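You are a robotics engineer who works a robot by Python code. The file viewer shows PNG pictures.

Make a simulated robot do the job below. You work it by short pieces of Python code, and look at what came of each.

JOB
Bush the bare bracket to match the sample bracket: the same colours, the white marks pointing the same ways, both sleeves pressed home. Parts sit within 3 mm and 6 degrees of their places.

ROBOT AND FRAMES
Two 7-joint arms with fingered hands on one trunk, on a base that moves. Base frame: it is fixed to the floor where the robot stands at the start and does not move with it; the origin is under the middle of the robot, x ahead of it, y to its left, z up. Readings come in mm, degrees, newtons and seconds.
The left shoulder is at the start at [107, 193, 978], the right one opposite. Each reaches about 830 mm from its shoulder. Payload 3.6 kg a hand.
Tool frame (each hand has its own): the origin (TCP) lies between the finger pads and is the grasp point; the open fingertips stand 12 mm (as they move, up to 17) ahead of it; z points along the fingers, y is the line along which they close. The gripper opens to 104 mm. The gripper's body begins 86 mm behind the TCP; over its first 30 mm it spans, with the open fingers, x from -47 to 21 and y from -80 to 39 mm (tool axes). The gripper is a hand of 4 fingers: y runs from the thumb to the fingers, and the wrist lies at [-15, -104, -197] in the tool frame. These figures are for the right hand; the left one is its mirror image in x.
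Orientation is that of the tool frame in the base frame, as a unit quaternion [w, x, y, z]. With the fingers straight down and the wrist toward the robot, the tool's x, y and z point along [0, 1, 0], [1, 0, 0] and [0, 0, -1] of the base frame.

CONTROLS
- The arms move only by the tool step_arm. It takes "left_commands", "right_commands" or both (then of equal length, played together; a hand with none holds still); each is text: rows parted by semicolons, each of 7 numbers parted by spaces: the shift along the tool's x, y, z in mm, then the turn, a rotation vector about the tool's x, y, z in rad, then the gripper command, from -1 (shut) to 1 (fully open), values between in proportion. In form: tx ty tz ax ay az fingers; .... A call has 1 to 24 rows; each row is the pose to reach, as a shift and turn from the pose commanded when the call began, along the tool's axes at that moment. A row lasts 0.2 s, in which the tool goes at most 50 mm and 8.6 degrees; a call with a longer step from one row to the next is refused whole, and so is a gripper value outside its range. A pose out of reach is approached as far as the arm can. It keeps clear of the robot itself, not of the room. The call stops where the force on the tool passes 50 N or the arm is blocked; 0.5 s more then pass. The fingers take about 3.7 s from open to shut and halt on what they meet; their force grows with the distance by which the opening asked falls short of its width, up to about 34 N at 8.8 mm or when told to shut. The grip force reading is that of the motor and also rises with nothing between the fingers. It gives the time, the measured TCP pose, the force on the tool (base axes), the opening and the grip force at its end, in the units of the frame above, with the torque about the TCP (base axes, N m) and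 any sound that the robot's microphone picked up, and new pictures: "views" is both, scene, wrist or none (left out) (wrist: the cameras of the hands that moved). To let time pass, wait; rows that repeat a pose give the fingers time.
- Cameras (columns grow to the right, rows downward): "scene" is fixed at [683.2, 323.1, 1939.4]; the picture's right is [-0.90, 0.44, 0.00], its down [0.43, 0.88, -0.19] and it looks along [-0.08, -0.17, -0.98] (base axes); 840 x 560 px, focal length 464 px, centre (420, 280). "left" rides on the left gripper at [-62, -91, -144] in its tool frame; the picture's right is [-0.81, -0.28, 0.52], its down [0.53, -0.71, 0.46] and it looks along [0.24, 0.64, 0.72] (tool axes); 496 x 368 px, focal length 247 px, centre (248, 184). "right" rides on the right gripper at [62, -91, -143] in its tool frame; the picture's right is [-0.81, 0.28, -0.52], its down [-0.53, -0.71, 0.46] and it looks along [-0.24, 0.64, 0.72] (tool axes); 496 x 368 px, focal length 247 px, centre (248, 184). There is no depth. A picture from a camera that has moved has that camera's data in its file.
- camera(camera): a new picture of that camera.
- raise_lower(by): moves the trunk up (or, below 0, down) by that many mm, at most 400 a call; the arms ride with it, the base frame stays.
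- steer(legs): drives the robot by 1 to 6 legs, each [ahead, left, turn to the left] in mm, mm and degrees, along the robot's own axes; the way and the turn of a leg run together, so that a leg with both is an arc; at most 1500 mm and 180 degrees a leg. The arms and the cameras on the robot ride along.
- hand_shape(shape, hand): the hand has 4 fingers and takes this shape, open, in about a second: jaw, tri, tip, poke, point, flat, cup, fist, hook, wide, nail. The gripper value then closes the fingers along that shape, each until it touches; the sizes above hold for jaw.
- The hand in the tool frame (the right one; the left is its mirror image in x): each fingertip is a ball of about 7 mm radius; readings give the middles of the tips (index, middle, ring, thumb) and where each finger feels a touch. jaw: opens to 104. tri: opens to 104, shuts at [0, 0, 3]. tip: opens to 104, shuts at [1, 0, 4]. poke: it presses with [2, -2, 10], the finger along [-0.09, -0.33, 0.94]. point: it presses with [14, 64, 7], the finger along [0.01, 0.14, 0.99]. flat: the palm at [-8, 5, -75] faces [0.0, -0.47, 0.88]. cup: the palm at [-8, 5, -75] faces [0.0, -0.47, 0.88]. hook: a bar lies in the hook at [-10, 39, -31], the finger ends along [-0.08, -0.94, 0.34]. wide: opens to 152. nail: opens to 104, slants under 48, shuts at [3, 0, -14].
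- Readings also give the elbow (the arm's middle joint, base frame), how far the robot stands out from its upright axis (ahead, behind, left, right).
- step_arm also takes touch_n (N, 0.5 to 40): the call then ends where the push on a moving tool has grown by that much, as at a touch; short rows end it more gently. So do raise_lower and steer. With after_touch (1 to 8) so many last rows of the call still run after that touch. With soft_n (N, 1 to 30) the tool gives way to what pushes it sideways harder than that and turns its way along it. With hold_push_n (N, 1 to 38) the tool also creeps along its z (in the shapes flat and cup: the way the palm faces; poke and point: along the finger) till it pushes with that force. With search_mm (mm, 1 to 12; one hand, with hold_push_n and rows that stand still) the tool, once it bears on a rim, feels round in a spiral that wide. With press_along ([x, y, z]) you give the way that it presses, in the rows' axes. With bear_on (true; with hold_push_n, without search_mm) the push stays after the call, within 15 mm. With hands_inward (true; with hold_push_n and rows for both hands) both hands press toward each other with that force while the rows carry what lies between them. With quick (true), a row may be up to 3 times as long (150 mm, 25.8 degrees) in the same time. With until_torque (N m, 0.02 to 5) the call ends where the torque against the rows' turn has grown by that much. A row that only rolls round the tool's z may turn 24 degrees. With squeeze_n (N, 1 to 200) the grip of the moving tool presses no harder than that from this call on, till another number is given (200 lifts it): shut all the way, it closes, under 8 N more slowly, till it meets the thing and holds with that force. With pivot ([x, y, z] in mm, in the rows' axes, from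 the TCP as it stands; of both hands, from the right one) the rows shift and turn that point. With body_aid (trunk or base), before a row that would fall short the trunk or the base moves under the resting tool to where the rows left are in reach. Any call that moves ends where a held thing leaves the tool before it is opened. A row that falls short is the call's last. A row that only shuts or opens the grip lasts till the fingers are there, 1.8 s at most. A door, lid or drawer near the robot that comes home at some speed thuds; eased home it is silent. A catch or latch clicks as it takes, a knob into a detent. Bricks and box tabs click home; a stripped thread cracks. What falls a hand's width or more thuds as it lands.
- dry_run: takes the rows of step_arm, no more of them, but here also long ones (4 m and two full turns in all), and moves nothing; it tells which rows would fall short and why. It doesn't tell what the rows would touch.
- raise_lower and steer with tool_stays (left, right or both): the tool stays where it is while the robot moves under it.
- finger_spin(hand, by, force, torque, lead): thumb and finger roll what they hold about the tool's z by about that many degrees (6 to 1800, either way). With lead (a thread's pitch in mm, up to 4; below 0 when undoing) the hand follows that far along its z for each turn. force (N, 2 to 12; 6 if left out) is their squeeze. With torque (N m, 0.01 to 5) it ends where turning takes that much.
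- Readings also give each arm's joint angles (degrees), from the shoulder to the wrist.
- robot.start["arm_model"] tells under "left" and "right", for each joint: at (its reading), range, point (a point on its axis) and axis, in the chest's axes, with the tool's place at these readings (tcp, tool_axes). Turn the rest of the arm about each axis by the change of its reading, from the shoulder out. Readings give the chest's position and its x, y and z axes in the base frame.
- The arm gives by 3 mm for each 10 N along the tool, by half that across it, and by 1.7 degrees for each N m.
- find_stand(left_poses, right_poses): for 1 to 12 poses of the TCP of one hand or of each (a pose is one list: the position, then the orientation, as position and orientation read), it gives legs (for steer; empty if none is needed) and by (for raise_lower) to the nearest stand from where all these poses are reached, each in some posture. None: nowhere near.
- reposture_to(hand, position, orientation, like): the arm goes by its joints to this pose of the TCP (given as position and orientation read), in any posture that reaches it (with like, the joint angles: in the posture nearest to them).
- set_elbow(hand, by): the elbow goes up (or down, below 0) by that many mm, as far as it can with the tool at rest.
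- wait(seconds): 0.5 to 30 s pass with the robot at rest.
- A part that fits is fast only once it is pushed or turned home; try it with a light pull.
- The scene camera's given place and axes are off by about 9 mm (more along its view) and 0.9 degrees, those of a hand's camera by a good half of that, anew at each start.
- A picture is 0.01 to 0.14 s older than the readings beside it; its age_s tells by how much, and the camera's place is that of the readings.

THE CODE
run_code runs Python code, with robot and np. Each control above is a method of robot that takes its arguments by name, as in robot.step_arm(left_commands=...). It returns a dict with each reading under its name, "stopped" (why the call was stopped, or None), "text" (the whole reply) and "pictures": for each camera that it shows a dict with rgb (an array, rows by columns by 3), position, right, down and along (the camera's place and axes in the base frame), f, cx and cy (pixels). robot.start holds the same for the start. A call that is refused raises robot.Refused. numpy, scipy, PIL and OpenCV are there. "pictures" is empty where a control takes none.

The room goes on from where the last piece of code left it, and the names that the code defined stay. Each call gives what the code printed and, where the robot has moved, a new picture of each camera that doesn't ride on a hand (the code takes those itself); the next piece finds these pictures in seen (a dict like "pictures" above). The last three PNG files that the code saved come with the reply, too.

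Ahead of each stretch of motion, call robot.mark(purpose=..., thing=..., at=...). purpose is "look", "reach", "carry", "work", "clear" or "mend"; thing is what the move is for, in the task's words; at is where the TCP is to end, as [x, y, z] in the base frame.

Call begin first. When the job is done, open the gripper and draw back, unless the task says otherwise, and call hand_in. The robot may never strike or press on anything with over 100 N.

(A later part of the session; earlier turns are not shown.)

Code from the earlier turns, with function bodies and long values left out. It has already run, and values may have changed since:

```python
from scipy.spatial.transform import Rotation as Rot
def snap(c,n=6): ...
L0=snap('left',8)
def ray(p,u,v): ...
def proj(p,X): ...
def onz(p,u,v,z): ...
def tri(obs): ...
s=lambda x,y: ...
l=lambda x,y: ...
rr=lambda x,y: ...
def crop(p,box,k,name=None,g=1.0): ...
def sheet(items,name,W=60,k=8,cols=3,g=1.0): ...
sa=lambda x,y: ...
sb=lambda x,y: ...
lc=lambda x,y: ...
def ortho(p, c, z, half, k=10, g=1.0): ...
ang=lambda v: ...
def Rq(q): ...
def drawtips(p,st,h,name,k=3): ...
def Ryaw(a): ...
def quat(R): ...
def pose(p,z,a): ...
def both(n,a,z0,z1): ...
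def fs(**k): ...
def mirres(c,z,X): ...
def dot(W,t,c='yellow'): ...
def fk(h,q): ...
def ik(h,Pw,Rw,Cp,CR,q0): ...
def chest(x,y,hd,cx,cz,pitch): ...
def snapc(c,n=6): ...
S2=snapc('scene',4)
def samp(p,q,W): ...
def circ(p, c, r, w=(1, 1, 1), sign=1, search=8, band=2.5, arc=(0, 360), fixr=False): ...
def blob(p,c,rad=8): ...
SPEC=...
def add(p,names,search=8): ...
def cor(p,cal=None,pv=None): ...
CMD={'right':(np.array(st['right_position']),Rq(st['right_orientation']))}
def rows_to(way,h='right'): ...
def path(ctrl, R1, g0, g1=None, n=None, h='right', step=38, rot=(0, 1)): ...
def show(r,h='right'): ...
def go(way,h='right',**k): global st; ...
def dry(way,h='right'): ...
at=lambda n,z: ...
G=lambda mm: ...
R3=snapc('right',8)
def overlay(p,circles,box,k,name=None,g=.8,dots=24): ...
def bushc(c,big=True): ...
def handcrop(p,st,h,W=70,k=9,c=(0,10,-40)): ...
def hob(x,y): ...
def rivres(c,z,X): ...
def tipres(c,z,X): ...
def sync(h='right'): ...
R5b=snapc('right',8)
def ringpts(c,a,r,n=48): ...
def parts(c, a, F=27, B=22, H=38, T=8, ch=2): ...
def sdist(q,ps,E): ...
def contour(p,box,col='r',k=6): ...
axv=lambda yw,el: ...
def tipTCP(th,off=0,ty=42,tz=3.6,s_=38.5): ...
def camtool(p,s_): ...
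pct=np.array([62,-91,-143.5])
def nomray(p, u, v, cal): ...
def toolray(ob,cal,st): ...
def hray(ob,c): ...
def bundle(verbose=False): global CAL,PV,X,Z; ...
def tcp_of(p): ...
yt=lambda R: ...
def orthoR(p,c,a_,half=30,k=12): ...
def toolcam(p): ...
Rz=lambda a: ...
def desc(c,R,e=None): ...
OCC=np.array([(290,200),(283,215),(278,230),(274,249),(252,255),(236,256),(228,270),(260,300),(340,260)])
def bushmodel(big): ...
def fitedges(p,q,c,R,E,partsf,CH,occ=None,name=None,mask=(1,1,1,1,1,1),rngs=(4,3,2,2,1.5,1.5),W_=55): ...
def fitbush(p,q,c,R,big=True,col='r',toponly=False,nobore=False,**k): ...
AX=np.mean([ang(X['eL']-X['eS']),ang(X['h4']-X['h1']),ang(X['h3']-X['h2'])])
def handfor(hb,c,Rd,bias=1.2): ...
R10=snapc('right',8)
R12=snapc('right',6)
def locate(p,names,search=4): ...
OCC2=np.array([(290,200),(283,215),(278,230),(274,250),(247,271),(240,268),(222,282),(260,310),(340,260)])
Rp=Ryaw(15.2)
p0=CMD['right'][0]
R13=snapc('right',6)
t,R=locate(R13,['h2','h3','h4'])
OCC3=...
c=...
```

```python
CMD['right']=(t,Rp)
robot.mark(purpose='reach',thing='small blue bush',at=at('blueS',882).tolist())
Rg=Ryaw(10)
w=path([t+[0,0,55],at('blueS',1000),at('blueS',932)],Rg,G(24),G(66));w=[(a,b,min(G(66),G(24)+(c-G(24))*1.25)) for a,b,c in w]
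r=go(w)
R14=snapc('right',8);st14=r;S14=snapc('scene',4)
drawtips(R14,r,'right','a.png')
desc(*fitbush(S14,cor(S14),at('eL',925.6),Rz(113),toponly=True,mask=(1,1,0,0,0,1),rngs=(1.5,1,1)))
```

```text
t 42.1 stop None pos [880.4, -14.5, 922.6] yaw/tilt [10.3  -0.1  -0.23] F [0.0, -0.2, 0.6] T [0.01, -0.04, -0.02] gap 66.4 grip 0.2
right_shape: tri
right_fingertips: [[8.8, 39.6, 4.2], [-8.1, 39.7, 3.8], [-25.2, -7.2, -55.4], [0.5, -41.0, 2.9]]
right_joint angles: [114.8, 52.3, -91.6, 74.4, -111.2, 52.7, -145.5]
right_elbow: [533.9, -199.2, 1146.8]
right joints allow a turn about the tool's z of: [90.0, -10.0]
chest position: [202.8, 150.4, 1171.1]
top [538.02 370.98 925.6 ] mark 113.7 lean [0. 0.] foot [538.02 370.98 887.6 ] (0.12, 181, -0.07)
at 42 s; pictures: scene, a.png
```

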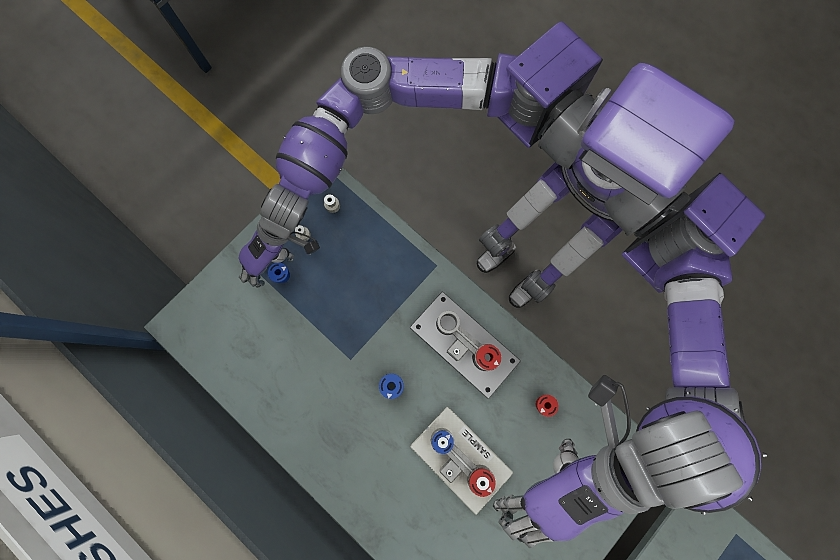

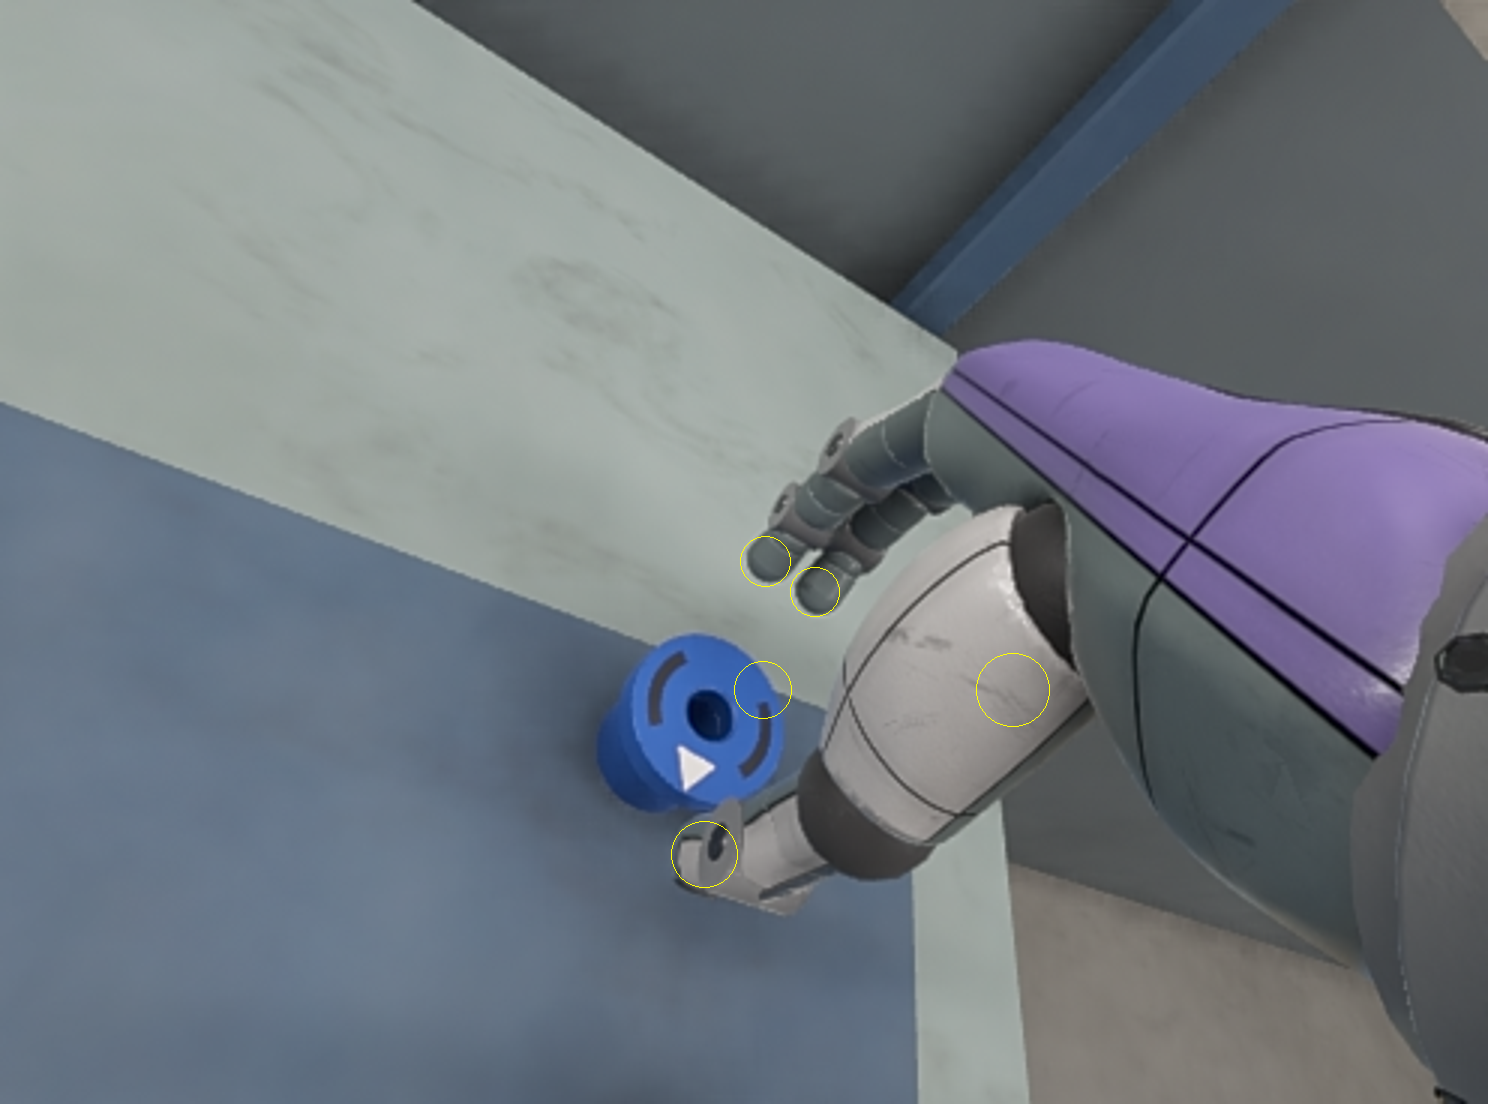

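```python
t,R=locate(R14,['blueS'])
bw=fitbush(R14,cor(R14),at('blueS',898.5),Rz(190),big=False,col='b',mask=(1,1,0,0,0,1));desc(*bw)
CMD['right']=(t,R)
tg=np.r_[bw[0][:2],882]-Rg.apply([0,-1,0])
robot.mark(purpose='reach',thing='small blue bush',at=tg.tolist())
r=go([(np.r_[tg[:2],z],Rg,G(gp)) for z,gp in ((914,64),(901,61),(889,58),(882,56))]+[(tg,Rg,-1)],squeeze_n=11)
R15=snapc('right',2);R15=snapc('right',6)
hb=fitbush(R15,toolcam(R15),[0,-1.5,-17],Rg.inv()*bw[1],big=False,col='b',occ=OCC-[0,3],name='a.png');desc(*hb)
```

```text
blueS [1.83 0.76] 7.1 0.1 72
tcp [880.61 -15.25 922.31] [10.2  -0.05 -0.2 ] cmd [878.9  -13.69 932.  ] [10.  0. -0.] 1.7
top [879.19 -13.71 898.5 ] mark -170.1 lean [0. 0.] foot [879.19 -13.71 860.5 ] (0.17, 185, 0.02)
t 45.2 stop None pos [880.1, -12.4, 884.4] yaw/tilt [10.3  -0.18 -0.15] F [0.0, 0.6, -0.2] T [0.01, -0.02, 0.01] gap 30.3 grip 11.0
right_shape: tri
right_fingertips: [[9.1, 21.8, 4.9], [-9.6, 20.1, 3.5], [-25.0, -7.6, -59.7], [0.2, -23.5, 3.2]]
right_touch: [[8.1, 18.1, 1.3], [-5.9, 15.9, 2.7], -, [1.4, -19.5, -1.1]]
right_joint angles: [110.6, 51.1, -92.4, 72.9, -113.9, 48.3, -143.5]
right_elbow: [536.1, -194.6, 1128.8]
right joints allow a turn about the tool's z of: [90.0, -10.0]
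chest position: [202.7, 150.4, 1171.1]
top [ -0.56   0.32 -17.33] mark -89.5 lean [-1.51  3.25] foot [ 0.44 -1.83 20.59] (0.18, 117, 0.07)
at 45 s; pictures: scene, a.png
```

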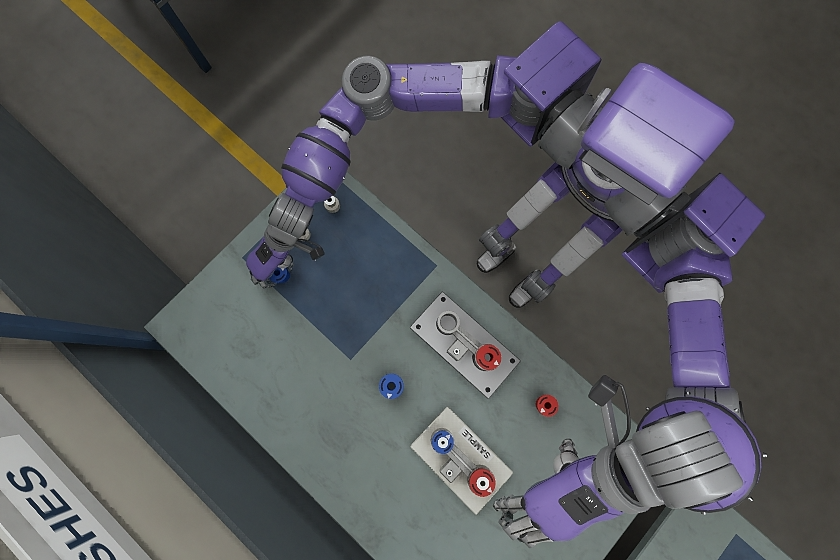

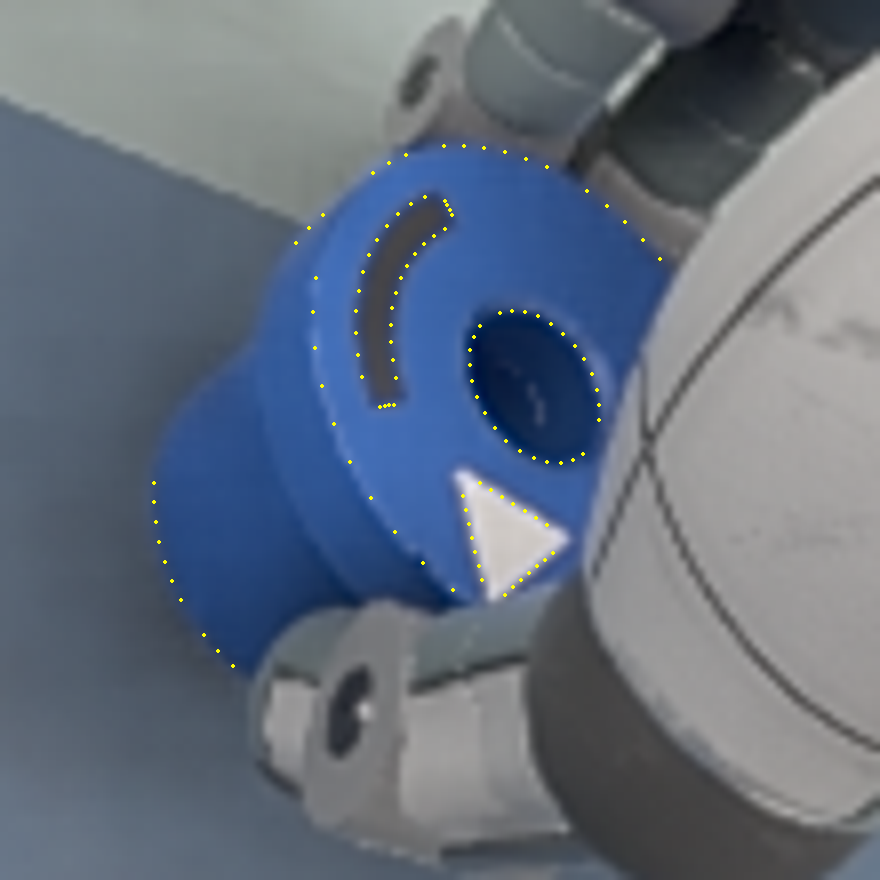

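```python
RIM=917.4;X['eS']=np.array([580.8,263.9,915.94])
tg,Rt=handfor(hb,at('eS',RIM+38+12),Rz(AX+90),bias=.6);print(tg,yt(Rt))
p0=CMD['right'][0]
robot.mark(purpose='carry',thing='small blue bush',at=(tg-[0,0,20]).tolist())
w=path([p0+[0,0,70],p0+[-20,15,110],tg+[0,0,35],tg],Rt,-1,n=18,rot=(.1,.95));print(np.array([x[0] for x in w]).round())
r=go(w)
R16=snapc('right',8);st16=r
hb2=fitbush(R16,toolcam(R16),hb[0],hb[1],big=False,col='b',occ=OCC-[0,3],name='b.png');desc(*hb2)
crop(R16,(0,0,496,368),3,'a.png')
```

```text
[580.96 264.33 950.49] [22.05 -3.58 -0.18]
[[880. -13. 897.]
 [876. -10. 915.]
 [867.  -2. 933.]
 [852.  12. 947.]
 [834.  29. 957.]
 [813.  48. 964.]
 [791.  68. 969.]
 [768.  89. 972.]
 [745. 111. 975.]
 [721. 133. 976.]
 [699. 154. 976.]
 [676. 175. 975.]
 [655. 195. 974.]
 [635. 213. 972.]
 [618. 230. 969.]
 [602. 245. 965.]
 [589. 257. 960.]
 [581. 264. 950.]]
t 49.3 stop None pos [582.4, 264.7, 950.9] yaw/tilt [21.69 -3.66 -0.12] F [0.0, -0.4, -0.3] T [-0.06, -0.01, 0.01] gap 28.5 grip 10.9
right_shape: tri
right_fingertips: [[9.1, 21.8, 4.9], [-8.9, 20.8, 4.4], [-25.3, -4.9, -64.4], [0.2, -23.5, 3.2]]
right_touch: [[7.7, 17.9, 0.6], [-5.7, 16.2, 3.8], -, [0.5, -20.0, -0.9]]
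right_joint angles: [119.0, 25.1, -94.5, 126.6, -132.4, 91.3, -84.9]
right_elbow: [579.4, -57.2, 1162.3]
right joints allow a turn about the tool's z of: [290.0, -60.0]
chest position: [202.9, 150.7, 1171.8]
top [ -0.35   0.68 -16.93] mark -88.8 lean [-0.54  4.08] foot [ 0.01 -2.03 20.97] (0.16, 107, 0.03)
at 49 s; pictures: scene, b.png, a.png
```

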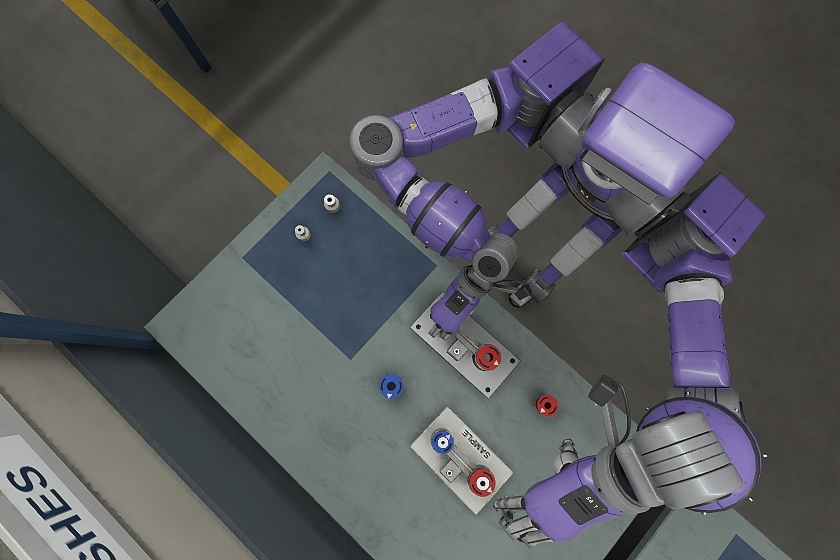

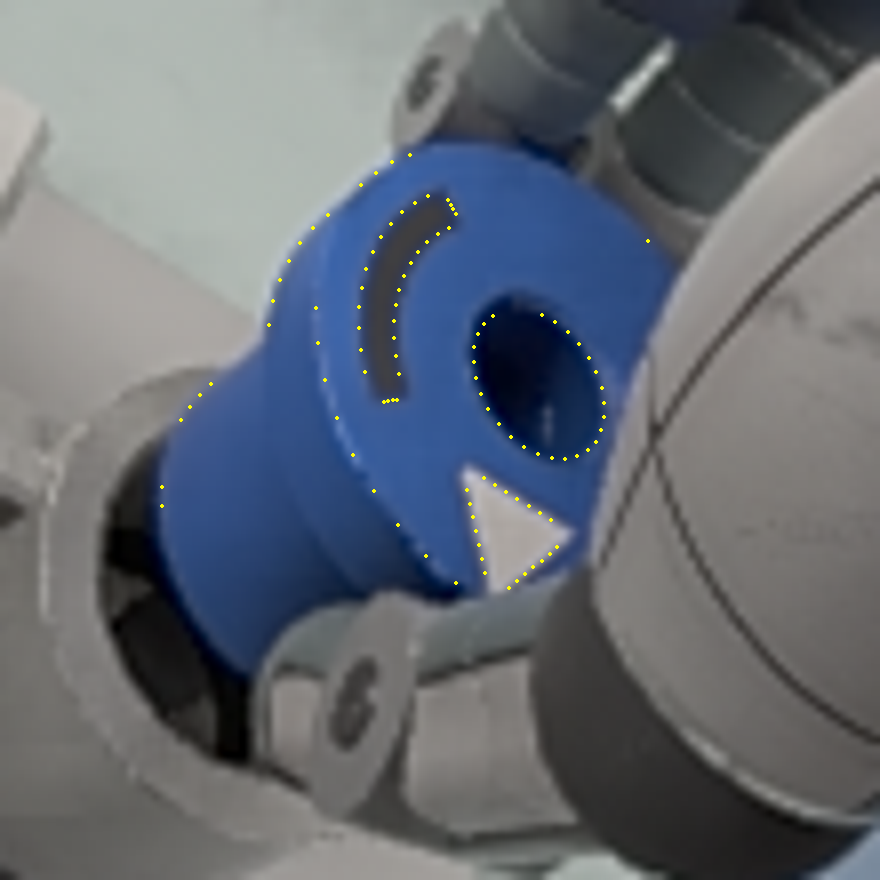

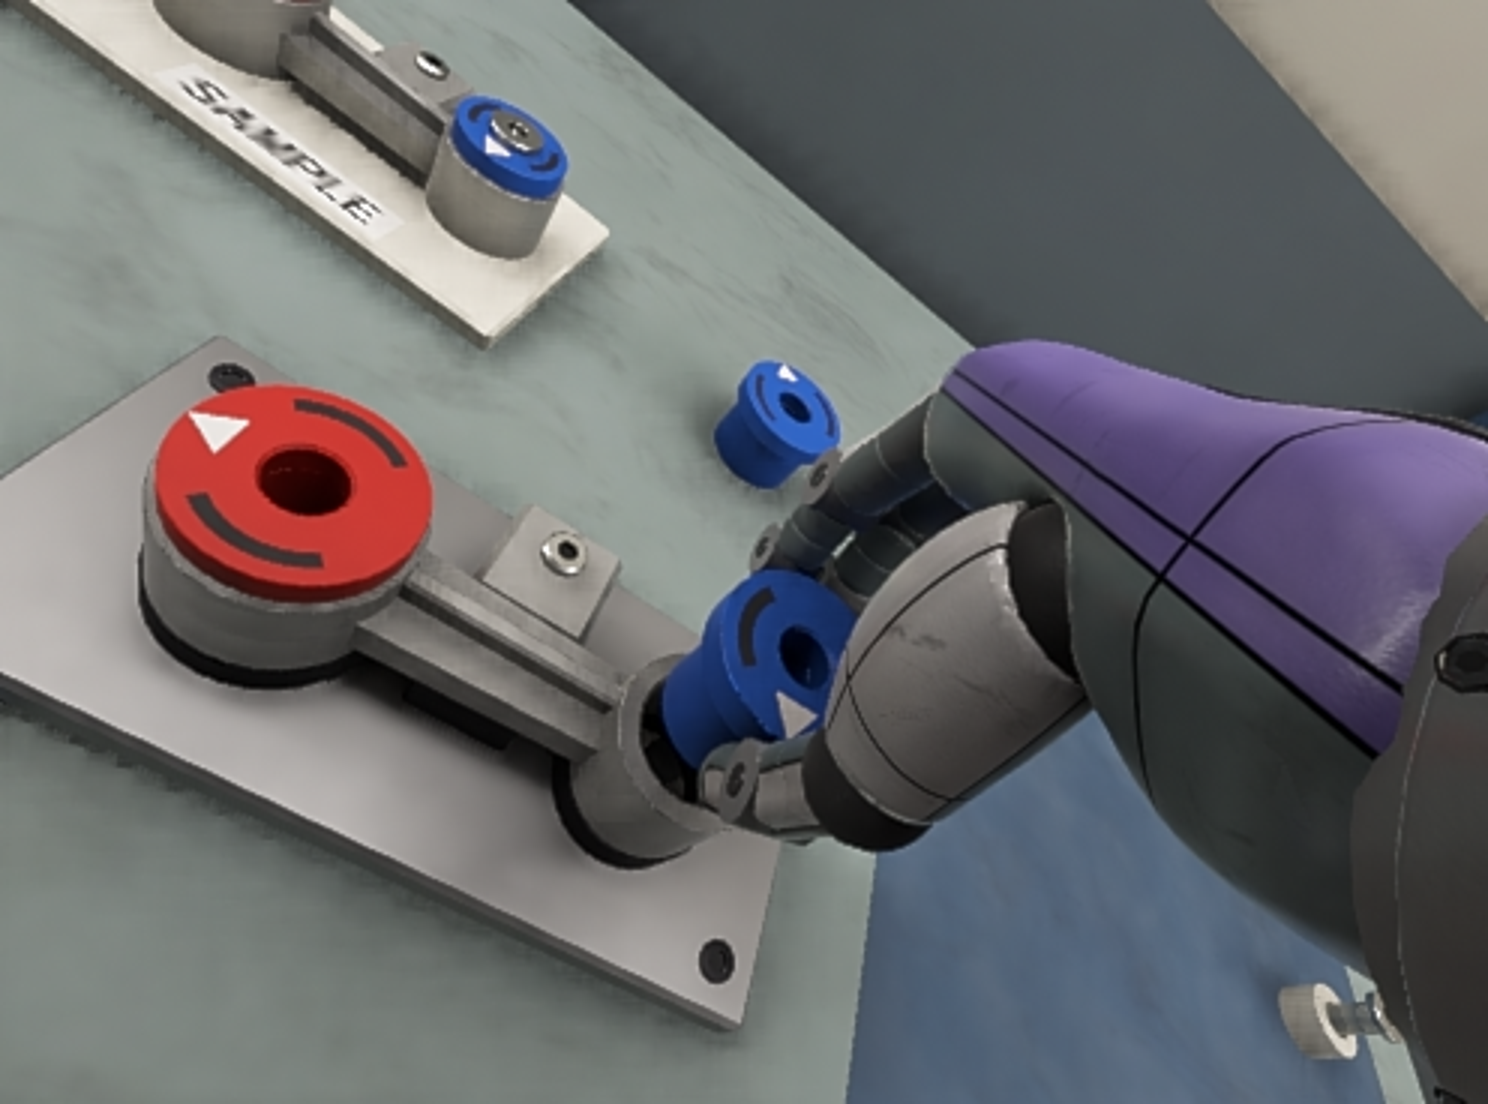

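```python
X['bL']=np.array([538.4,370.9,924.9]);SPEC['bL']=(9,(1,0,0),1)
t,R=locate(R16,['h2','blueL2','lug','bL'])
print(circ(R16,X['eS'],19,search=0,arc=(80,180),fixr=True),X['eS'])
hb=hb2
cc=hb[0]+.6*(hb[0]-pct)/np.linalg.norm(hb[0]-pct);desc(t+R.apply(cc),R*hb[1])
desc(*fitbush(R16,cor(R16),at('eL',925.6),Rz(113),toponly=True))
overlay(R16,[(at('eS',RIM),19.3,'yellow'),(at('eS',RIM),24.7,'cyan')],(180,180,300,300),8,'a.png')
```

```text
h2 [ 1.86 -0.97] 6.0 0.15 72  blueL2 [ 2.22 -0.89] 8.8 0.27 72  lug [ 1.95 -0.31] 3.1 0.06 72  bL [2.33 0.48] 9.1 0.06 72
tcp [582.   266.04 949.96] [21.83 -3.74 -0.02] cmd [580.96 264.33 950.49] [22.05 -3.58 -0.18] 5.1
(array([581.9 , 263.72, 915.94]), 19, np.float64(0.10368061865733225), 72) [580.8  263.9  915.94]
top [582.07 265.89 966.47] mark -159.4 lean [0.26 1.03] foot [581.9  265.2  928.48] None
top [538.32 370.67 926.73] mark 113.5 lean [0.05 0.53] foot [538.28 370.32 888.74] (0.15, 190, -0.1)
at 49 s; pictures: a.png
```

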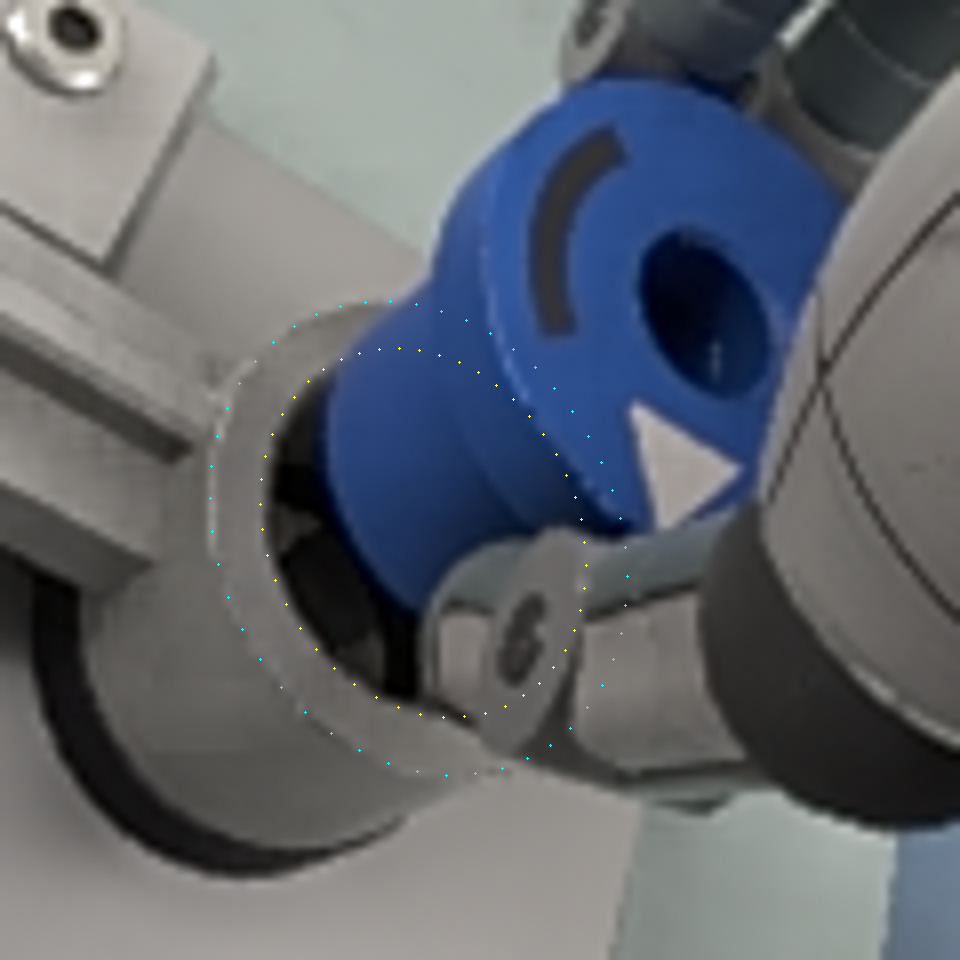

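```python
CMD['right']=(t,R)
Rd=Rot.from_rotvec(np.radians([-.5,.1,0]))*Rz(200.7)
tg,Rt=handfor(hb,np.r_[X['eS'][:2]+[.05,.3],966.5],Rd,bias=.6);print(tg,yt(Rt))
robot.mark(purpose='carry',thing='small blue bush',at=(tg-[0,0,20]).tolist())
r=go([(tg-[0,0,d],Rt,-1) for d in (4,8,11,14,17,19,20.3)],touch_n=4)
R17=snapc('right',6)
hb2=fitbush(R17,toolcam(R17),hb[0],hb[1],big=False,col='b',occ=OCC-[0,3],toponly=True,name='a.png');desc(*hb2)
if not r['stopped'] and np.linalg.norm(hb2[0]-hb[0])<2.5:
    p0,R=CMD['right'];robot.mark(purpose='clear',thing='small blue bush',at=p0.tolist())
    r=go([(p0,R,G(54))])
    R18=snapc('right',2);R18=snapc('right',6)
    t,R=locate(R18,['h2','lug','bL'])
    desc(*fitbush(R18,cor(R18),at('eS',928),Rz(201),big=False,col='b',toponly=True,occ=OCC2-[0,5],name='b.png'))
```

```text
[580.82 264.51 949.99] [21.94 -3.89  0.52]
t 51.1 stop stopped in row 7 (right hand): the force on the tool changed by as much as was asked; the commanded pose now lies on the row's line, as far along as the tool got pos [580.7, 263.9, 936.8] yaw/tilt [22.28 -3.72  0.4 ] F [1.0, 0.0, 0.4] T [-0.03, -0.01, -0.01] gap 30.2 grip 11.0
right_shape: tri
right_fingertips: [[7.5, 20.9, 3.2], [-9.4, 20.2, 3.9], [-24.6, -4.2, -66.1], [-1.3, -24.3, 3.0]]
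right_touch: [[6.9, 16.7, 1.4], [-6.1, 16.3, 3.2], -, [-0.2, -19.2, -0.3]]
right_joint angles: [117.4, 25.6, -96.2, 127.2, -135.5, 90.2, -84.2]
right_elbow: [581.6, -60.4, 1153.0]
right joints allow a turn about the tool's z of: [280.0, -60.0]
chest position: [202.9, 150.6, 1171.8]
stopped in row 7 (right hand): the force on the tool changed by as much as was asked; the commanded pose now lies on the row's line, as far along as the tool got
top [ -1.61   0.39 -17.97] mark -89.7 lean [-3.27  4.62] foot [ 0.56 -2.67 19.84] (0.16, 97, 0.06)
at 51 s; pictures: scene, a.png
```

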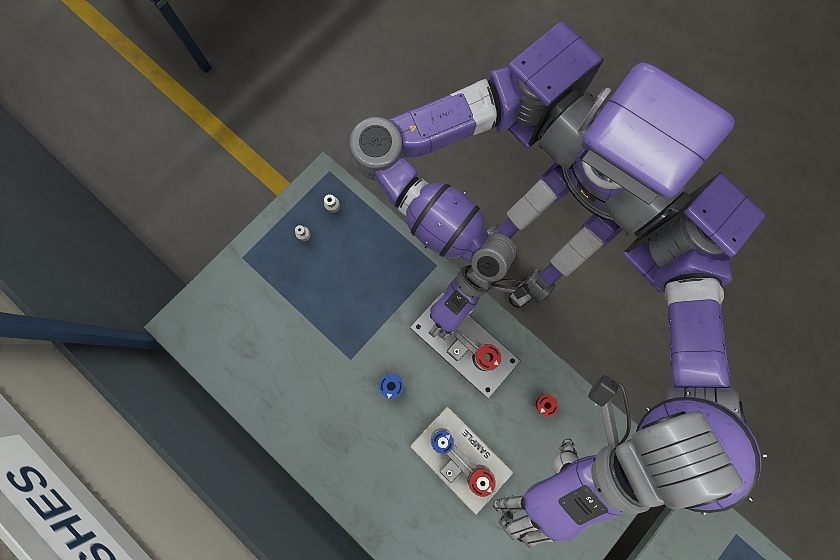

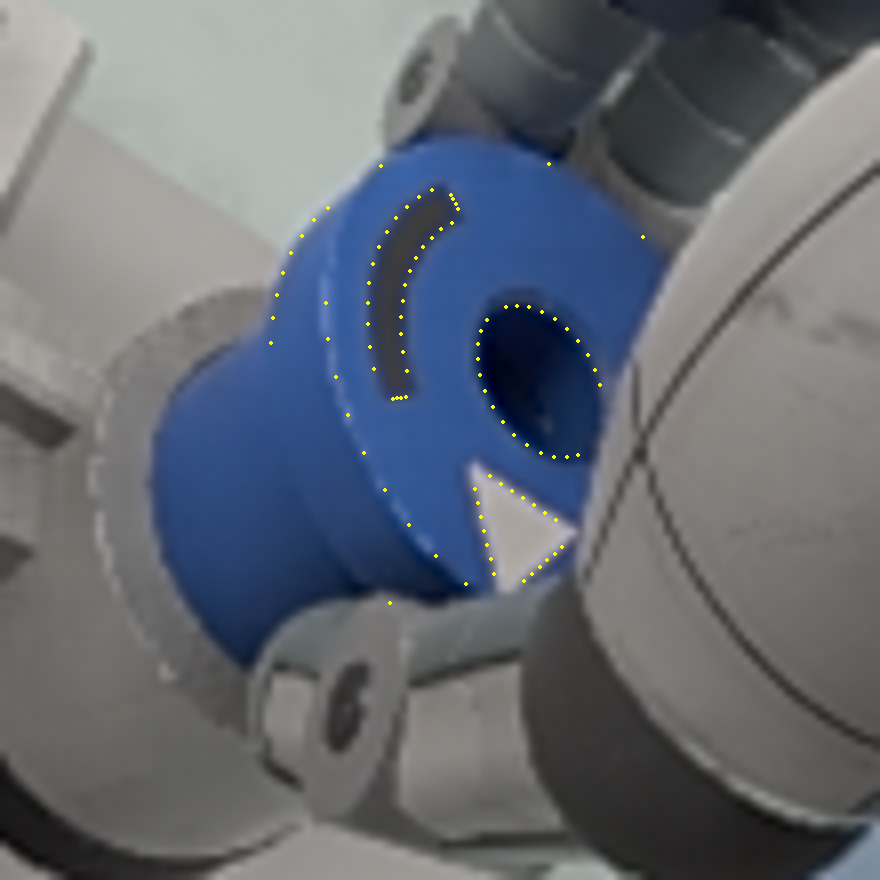

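```python
t,R=locate(R17,['h2','blueL2','lug','bL'])
hb3=fitbush(R17,toolcam(R17),hb2[0],hb2[1],big=False,col='b',occ=OCC-[0,3],name='a.png');desc(*hb3)
cc=hb3[0]+.6*(hb3[0]-pct)/np.linalg.norm(hb3[0]-pct);desc(t+R.apply(cc),R*hb3[1])
cw=t+R.apply(cc);Rw=R*hb3[1]
print(circ(R17,at('eS',RIM),24.7,sign=-1,search=0,band=1.5,arc=(80,200),fixr=True))
overlay(R17,[(at('eS',RIM),19.3,'yellow'),(at('eS',RIM),24.7,'cyan'),(cw-Rw.apply([0,0,36]),18.2,'red',Rw)],(195,190,285,280),11,'b.png')
overlay(R3,[(at('blueS',898.5),23,'yellow'),(at('blueS',890.5),23,'yellow'),(at('blueS',862.5),18.2,'red'),(at('blueS',860.5),16.2,'cyan')],(350,275,420,340),14,'c.png',g=.6)
```

```text
h2 [ 1.51 -0.98] 6.0 0.09 72  blueL2 [ 1.26 -0.21] 8.5 0.4 72  lug [ 1.23 -0.3 ] 3.1 0.05 72  bL [1.61 0.42] 9.1 0.09 72
tcp [580.8  264.64 934.89] [22.38 -3.89  0.42] cmd [580.7 263.9 936.8] [22.28 -3.72  0.4 ] 3.1
top [ -1.83   0.93 -17.35] mark -90.4 lean [-3.84  3.89] foot [ 0.72 -1.65 20.48] (0.14, 116, 0.04)
top [581.6  263.1  951.87] mark -157.3 lean [ 1.18 -2.49] foot [580.82 264.75 913.91] None
(array([579.79, 263.78, 917.4 ]), 24.7, np.float64(0.1745914189256581), 45)
at 51 s; pictures: a.png, b.png, c.png
```

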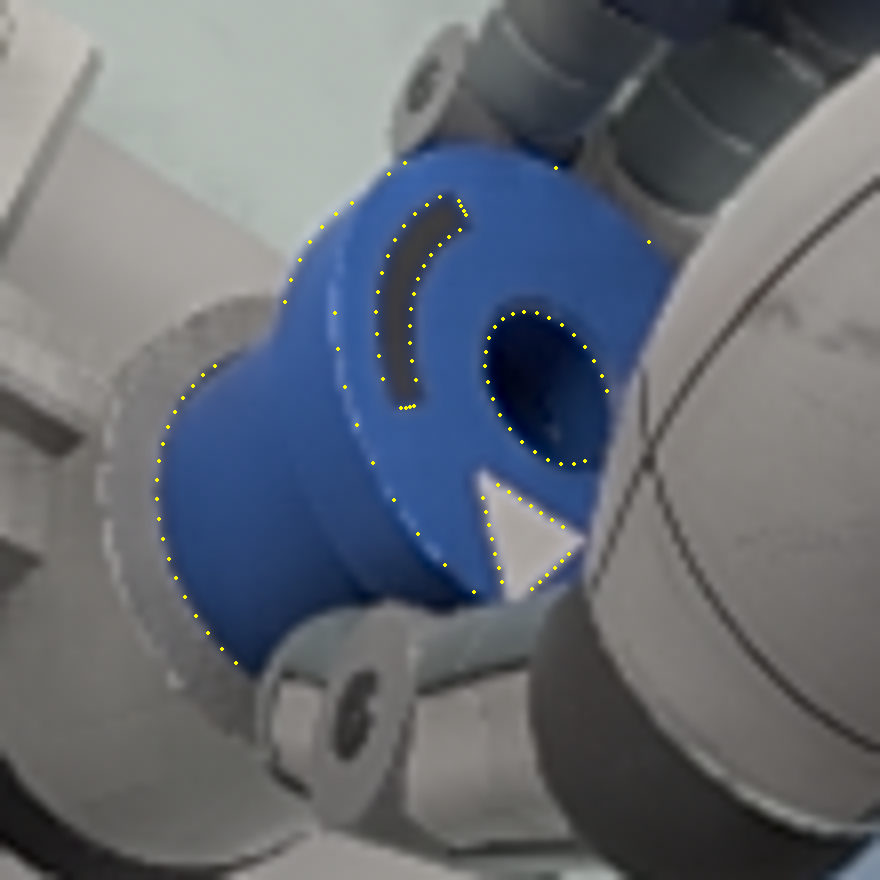

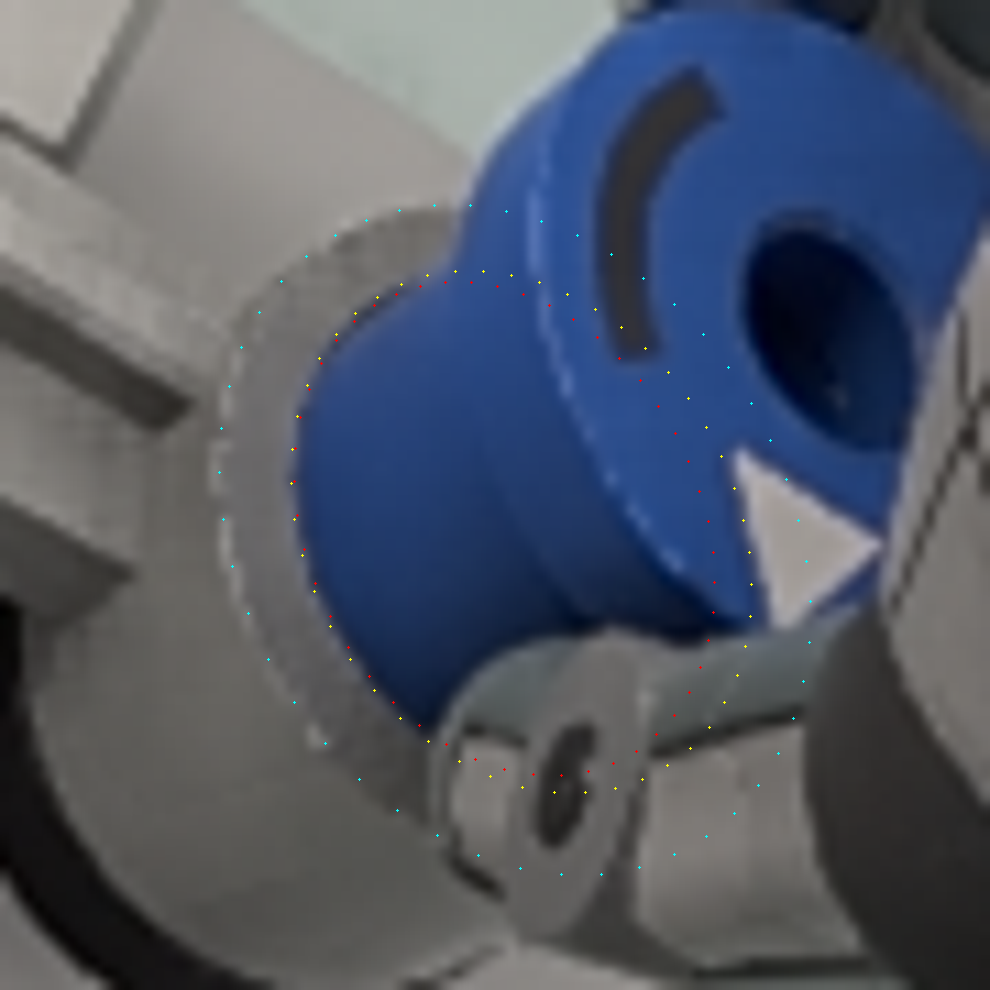

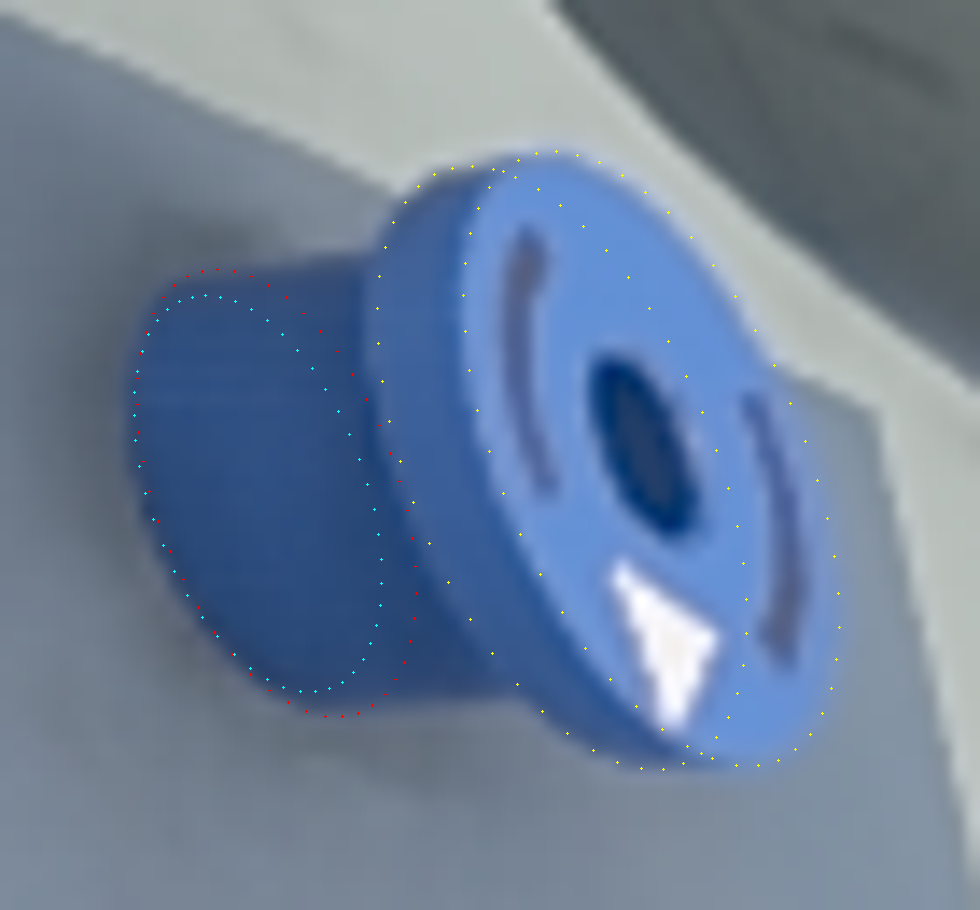

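```python
CMD['right']=(t,R);hb=hb3
Rd=Rot.from_rotvec(np.radians([.3,.2,0]))*Rz(201.3)
tg,Rt=handfor(hb,[580.8,263.45,951.9],Rd,bias=.6);print(tg,yt(Rt))
robot.mark(purpose='carry',thing='small blue bush',at=(tg-[0,0,6]).tolist())
w=path([tg],Rt,-1,n=4);w+=[w[-1]]*3
r=go(w,hold_push_n=2.5,press_along=R.inv().apply([0,0,-1]).tolist())
R18=snapc('right',6)
t,R=locate(R18,['h2','lug','bL'])
hb3=fitbush(R18,toolcam(R18),hb[0],hb[1],big=False,col='b',occ=OCC-[0,3],toponly=True,name='a.png');desc(*hb3)
cc=hb3[0]+.6*(hb3[0]-pct)/np.linalg.norm(hb3[0]-pct);desc(t+R.apply(cc),R*hb3[1])
```

```text
[580.32 264.35 934.86] [20.95 -4.81 -1.9 ]
t 52.7 stop None pos [581.2, 264.9, 936.4] yaw/tilt [20.65 -4.71 -1.45] F [2.7, -0.8, 2.3] T [-0.02, 0.01, -0.02] gap 30.1 grip 10.8
right_mean force: [2.72, -0.53, 2.33]
right_shape: tri
right_fingertips: [[7.5, 20.9, 3.2], [-8.6, 21.6, 3.9], [-24.6, -4.2, -66.1], [-1.1, -23.8, 2.9]]
right_touch: [[7.6, 17.0, 2.1], [-6.9, 17.6, 3.0], -, [0.2, -19.9, 0.6]]
right_joint angles: [117.8, 23.4, -96.5, 126.3, -134.9, 93.3, -83.0]
right_elbow: [583.6, -47.3, 1156.1]
right joints allow a turn about the tool's z of: [280.0, -60.0]
chest position: [203.0, 150.6, 1171.8]
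  h2 [ 0.64 -2.22] 6.1 0.15 72  lug [ 0.94 -1.14] 3.1 0.05 72  bL [ 1.28 -0.14] 9.2 0.1 72
tcp [580.02 264.61 935.04] [20.68 -4.72 -1.35] cmd [581.2 264.9 936.4] [20.65 -4.71 -1.45] 5.1
top [ -1.95   0.92 -17.93] mark -90.3 lean [-3.26  4.11] foot [ 0.22 -1.81 19.91] (0.13, 95, 0.02)
top [580.51 263.44 952.66] mark -159.1 lean [ 0.29 -0.25] foot [580.32 263.6  914.66] None
at 53 s; pictures: scene, a.png
```

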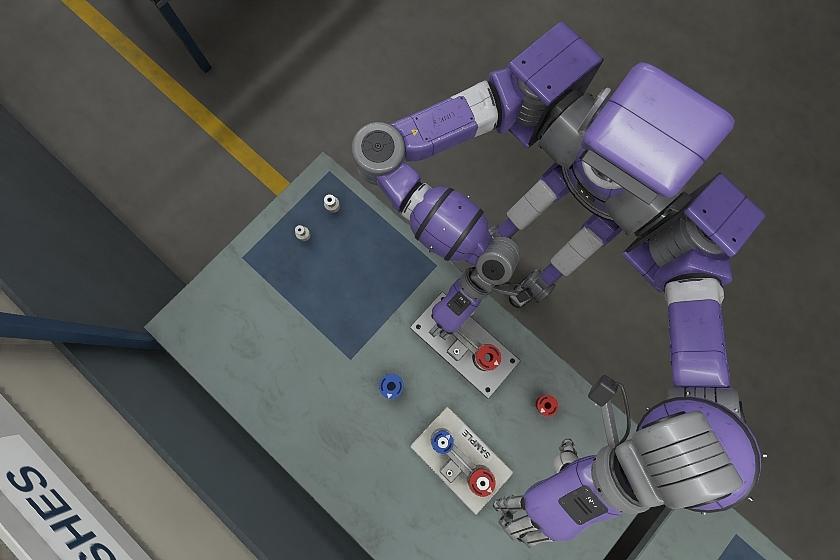

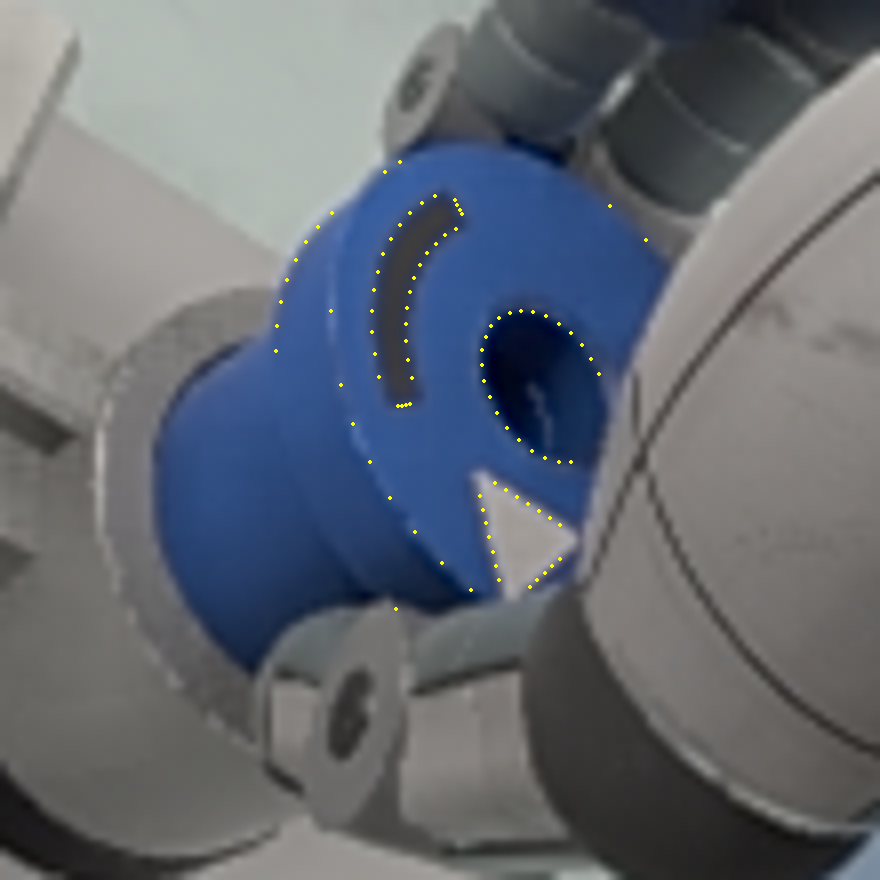

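```python
CMD['right']=(t,R)
robot.mark(purpose='carry',thing='small blue bush',at=(t+[1,0,-5]).tolist())
w=[(t+np.array([1.2,-.2,0])*f,R,-1) for f in (.4,.7,1,1,1,1)]
r=go(w,hold_push_n=3,press_along=R.inv().apply([0,0,-1]).tolist())
R19=snapc('right',6)
t,R=locate(R19,['h2','lug','bL'])
hb3=fitbush(R19,toolcam(R19),hb[0],hb[1],big=False,col='b',occ=OCC-[0,3],toponly=True,name='a.png');desc(*hb3)
cc=hb3[0]+.6*(hb3[0]-pct)/np.linalg.norm(hb3[0]-pct);desc(t+R.apply(cc),R*hb3[1])
```

```text
t 54.1 stop None pos [581.6, 264.7, 936.3] yaw/tilt [20.82 -4.62 -1.38] F [1.5, 0.2, 1.8] T [0.01, 0.04, 0.01] gap 30.1 grip 10.9
right_mean force: [1.79, -0.46, 2.36]
right_shape: tri
right_fingertips: [[7.5, 20.9, 3.2], [-9.2, 19.4, 4.1], [-24.6, -4.2, -66.1], [-1.7, -23.5, 3.0]]
right_touch: [[7.4, 17.3, 1.8], [-6.3, 16.0, 3.2], -, [0.5, -19.2, 0.8]]
right_joint angles: [117.8, 23.5, -96.5, 126.3, -134.8, 93.1, -83.2]
right_elbow: [583.6, -47.3, 1156.1]
right joints allow a turn about the tool's z of: [280.0, -60.0]
chest position: [202.9, 150.6, 1171.8]
  h2 [ 0.57 -2.24] 6.1 0.14 72  lug [ 0.88 -1.15] 3.1 0.1 72  bL [ 1.29 -0.15] 9.2 0.1 72
tcp [580.38 264.4  935.01] [20.75 -4.65 -1.38] cmd [581.6 264.7 936.3] [20.82 -4.62 -1.38] 5.4
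top [ -1.34   0.23 -18.56] mark -89.2 lean [-2.89  4.85] foot [ 0.57 -2.98 19.25] (0.16, 102, 0.0)
top [579.99 263.57 953.18] mark -160.1 lean [0.92 0.39] foot [579.38 263.31 915.19] None
at 54 s; pictures: scene, a.png
```

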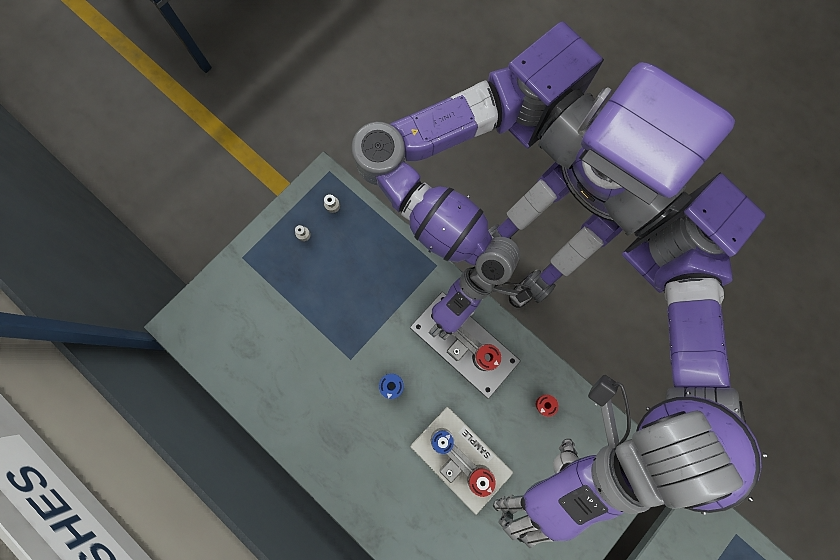

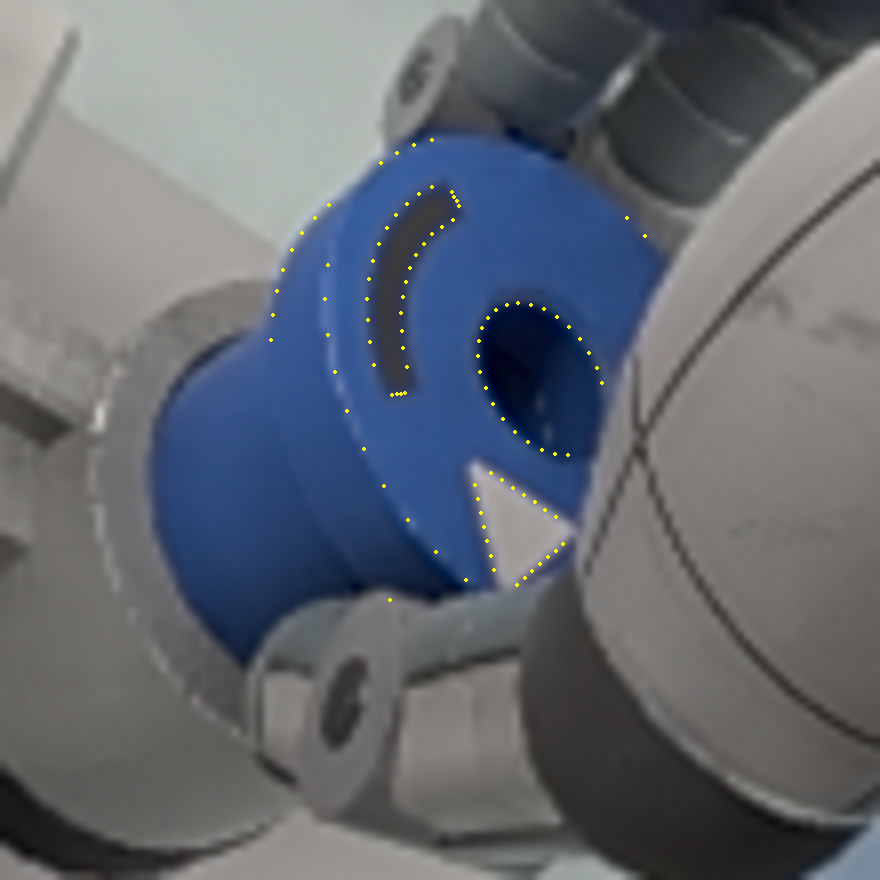

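```python
CMD['right']=(t,R)
robot.mark(purpose='carry',thing='small blue bush',at=(t+[1,0,-5]).tolist())
w=[(t+np.array([1.1,.15,0])*f,R,-1) for f in (.4,.7,1,1,1,1)]
r=go(w,hold_push_n=2.5,press_along=R.inv().apply([0,0,-1]).tolist())
def chk():
    global t,R,hb3,RR
    RR=snapc('right',6)
    t,R=locate(RR,['h2','lug','bL'])
    hb3=fitbush(RR,toolcam(RR),hb[0],hb[1],big=False,col='b',occ=OCC-[0,3],toponly=True,name='a.png');desc(*hb3)
    cc=hb3[0]+.6*(hb3[0]-pct)/np.linalg.norm(hb3[0]-pct);desc(t+R.apply(cc),R*hb3[1])
chk();R20=RR
```

```text
t 55.6 stop None pos [583.0, 263.7, 934.5] yaw/tilt [20.66 -4.62 -1.38] F [-0.2, -1.5, -0.5] T [-0.03, -0.02, 0.01] gap 29.9 grip 10.5
right_mean force: [0.21, -0.36, -0.04]
right_shape: tri
right_fingertips: [[7.5, 20.9, 3.2], [-9.2, 19.4, 4.1], [-24.6, -4.2, -66.1], [-0.4, -23.8, 2.8]]
right_touch: [[7.6, 17.2, 2.2], [-6.3, 15.7, 3.6], -, [0.8, -20.3, 0.2]]
right_joint angles: [117.6, 23.6, -96.7, 126.0, -135.2, 92.8, -83.2]
right_elbow: [581.1, -50.4, 1151.3]
right joints allow a turn about the tool's z of: [280.0, -60.0]
chest position: [202.8, 150.6, 1171.8]
  h2 [ 0.84 -1.14] 6.1 0.15 72  lug [ 1.06 -0.37] 3.1 0.15 72  bL [1.58 0.55] 9.2 0.05 72
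tcp [581.74 264.67 932.77] [20.69 -4.63 -1.5 ] cmd [583.  263.7 934.5] [20.66 -4.62 -1.38] 4.4
top [ -1.17   0.13 -17.85] mark -88.0 lean [-3.36  4.24] foot [ 1.06 -2.69 19.98] (0.17, 101, 0.07)
top [581.25 263.98 950.21] mark -161.4 lean [ 0.53 -0.15] foot [580.9  264.08 912.21] None
at 56 s; pictures: scene, a.png
```

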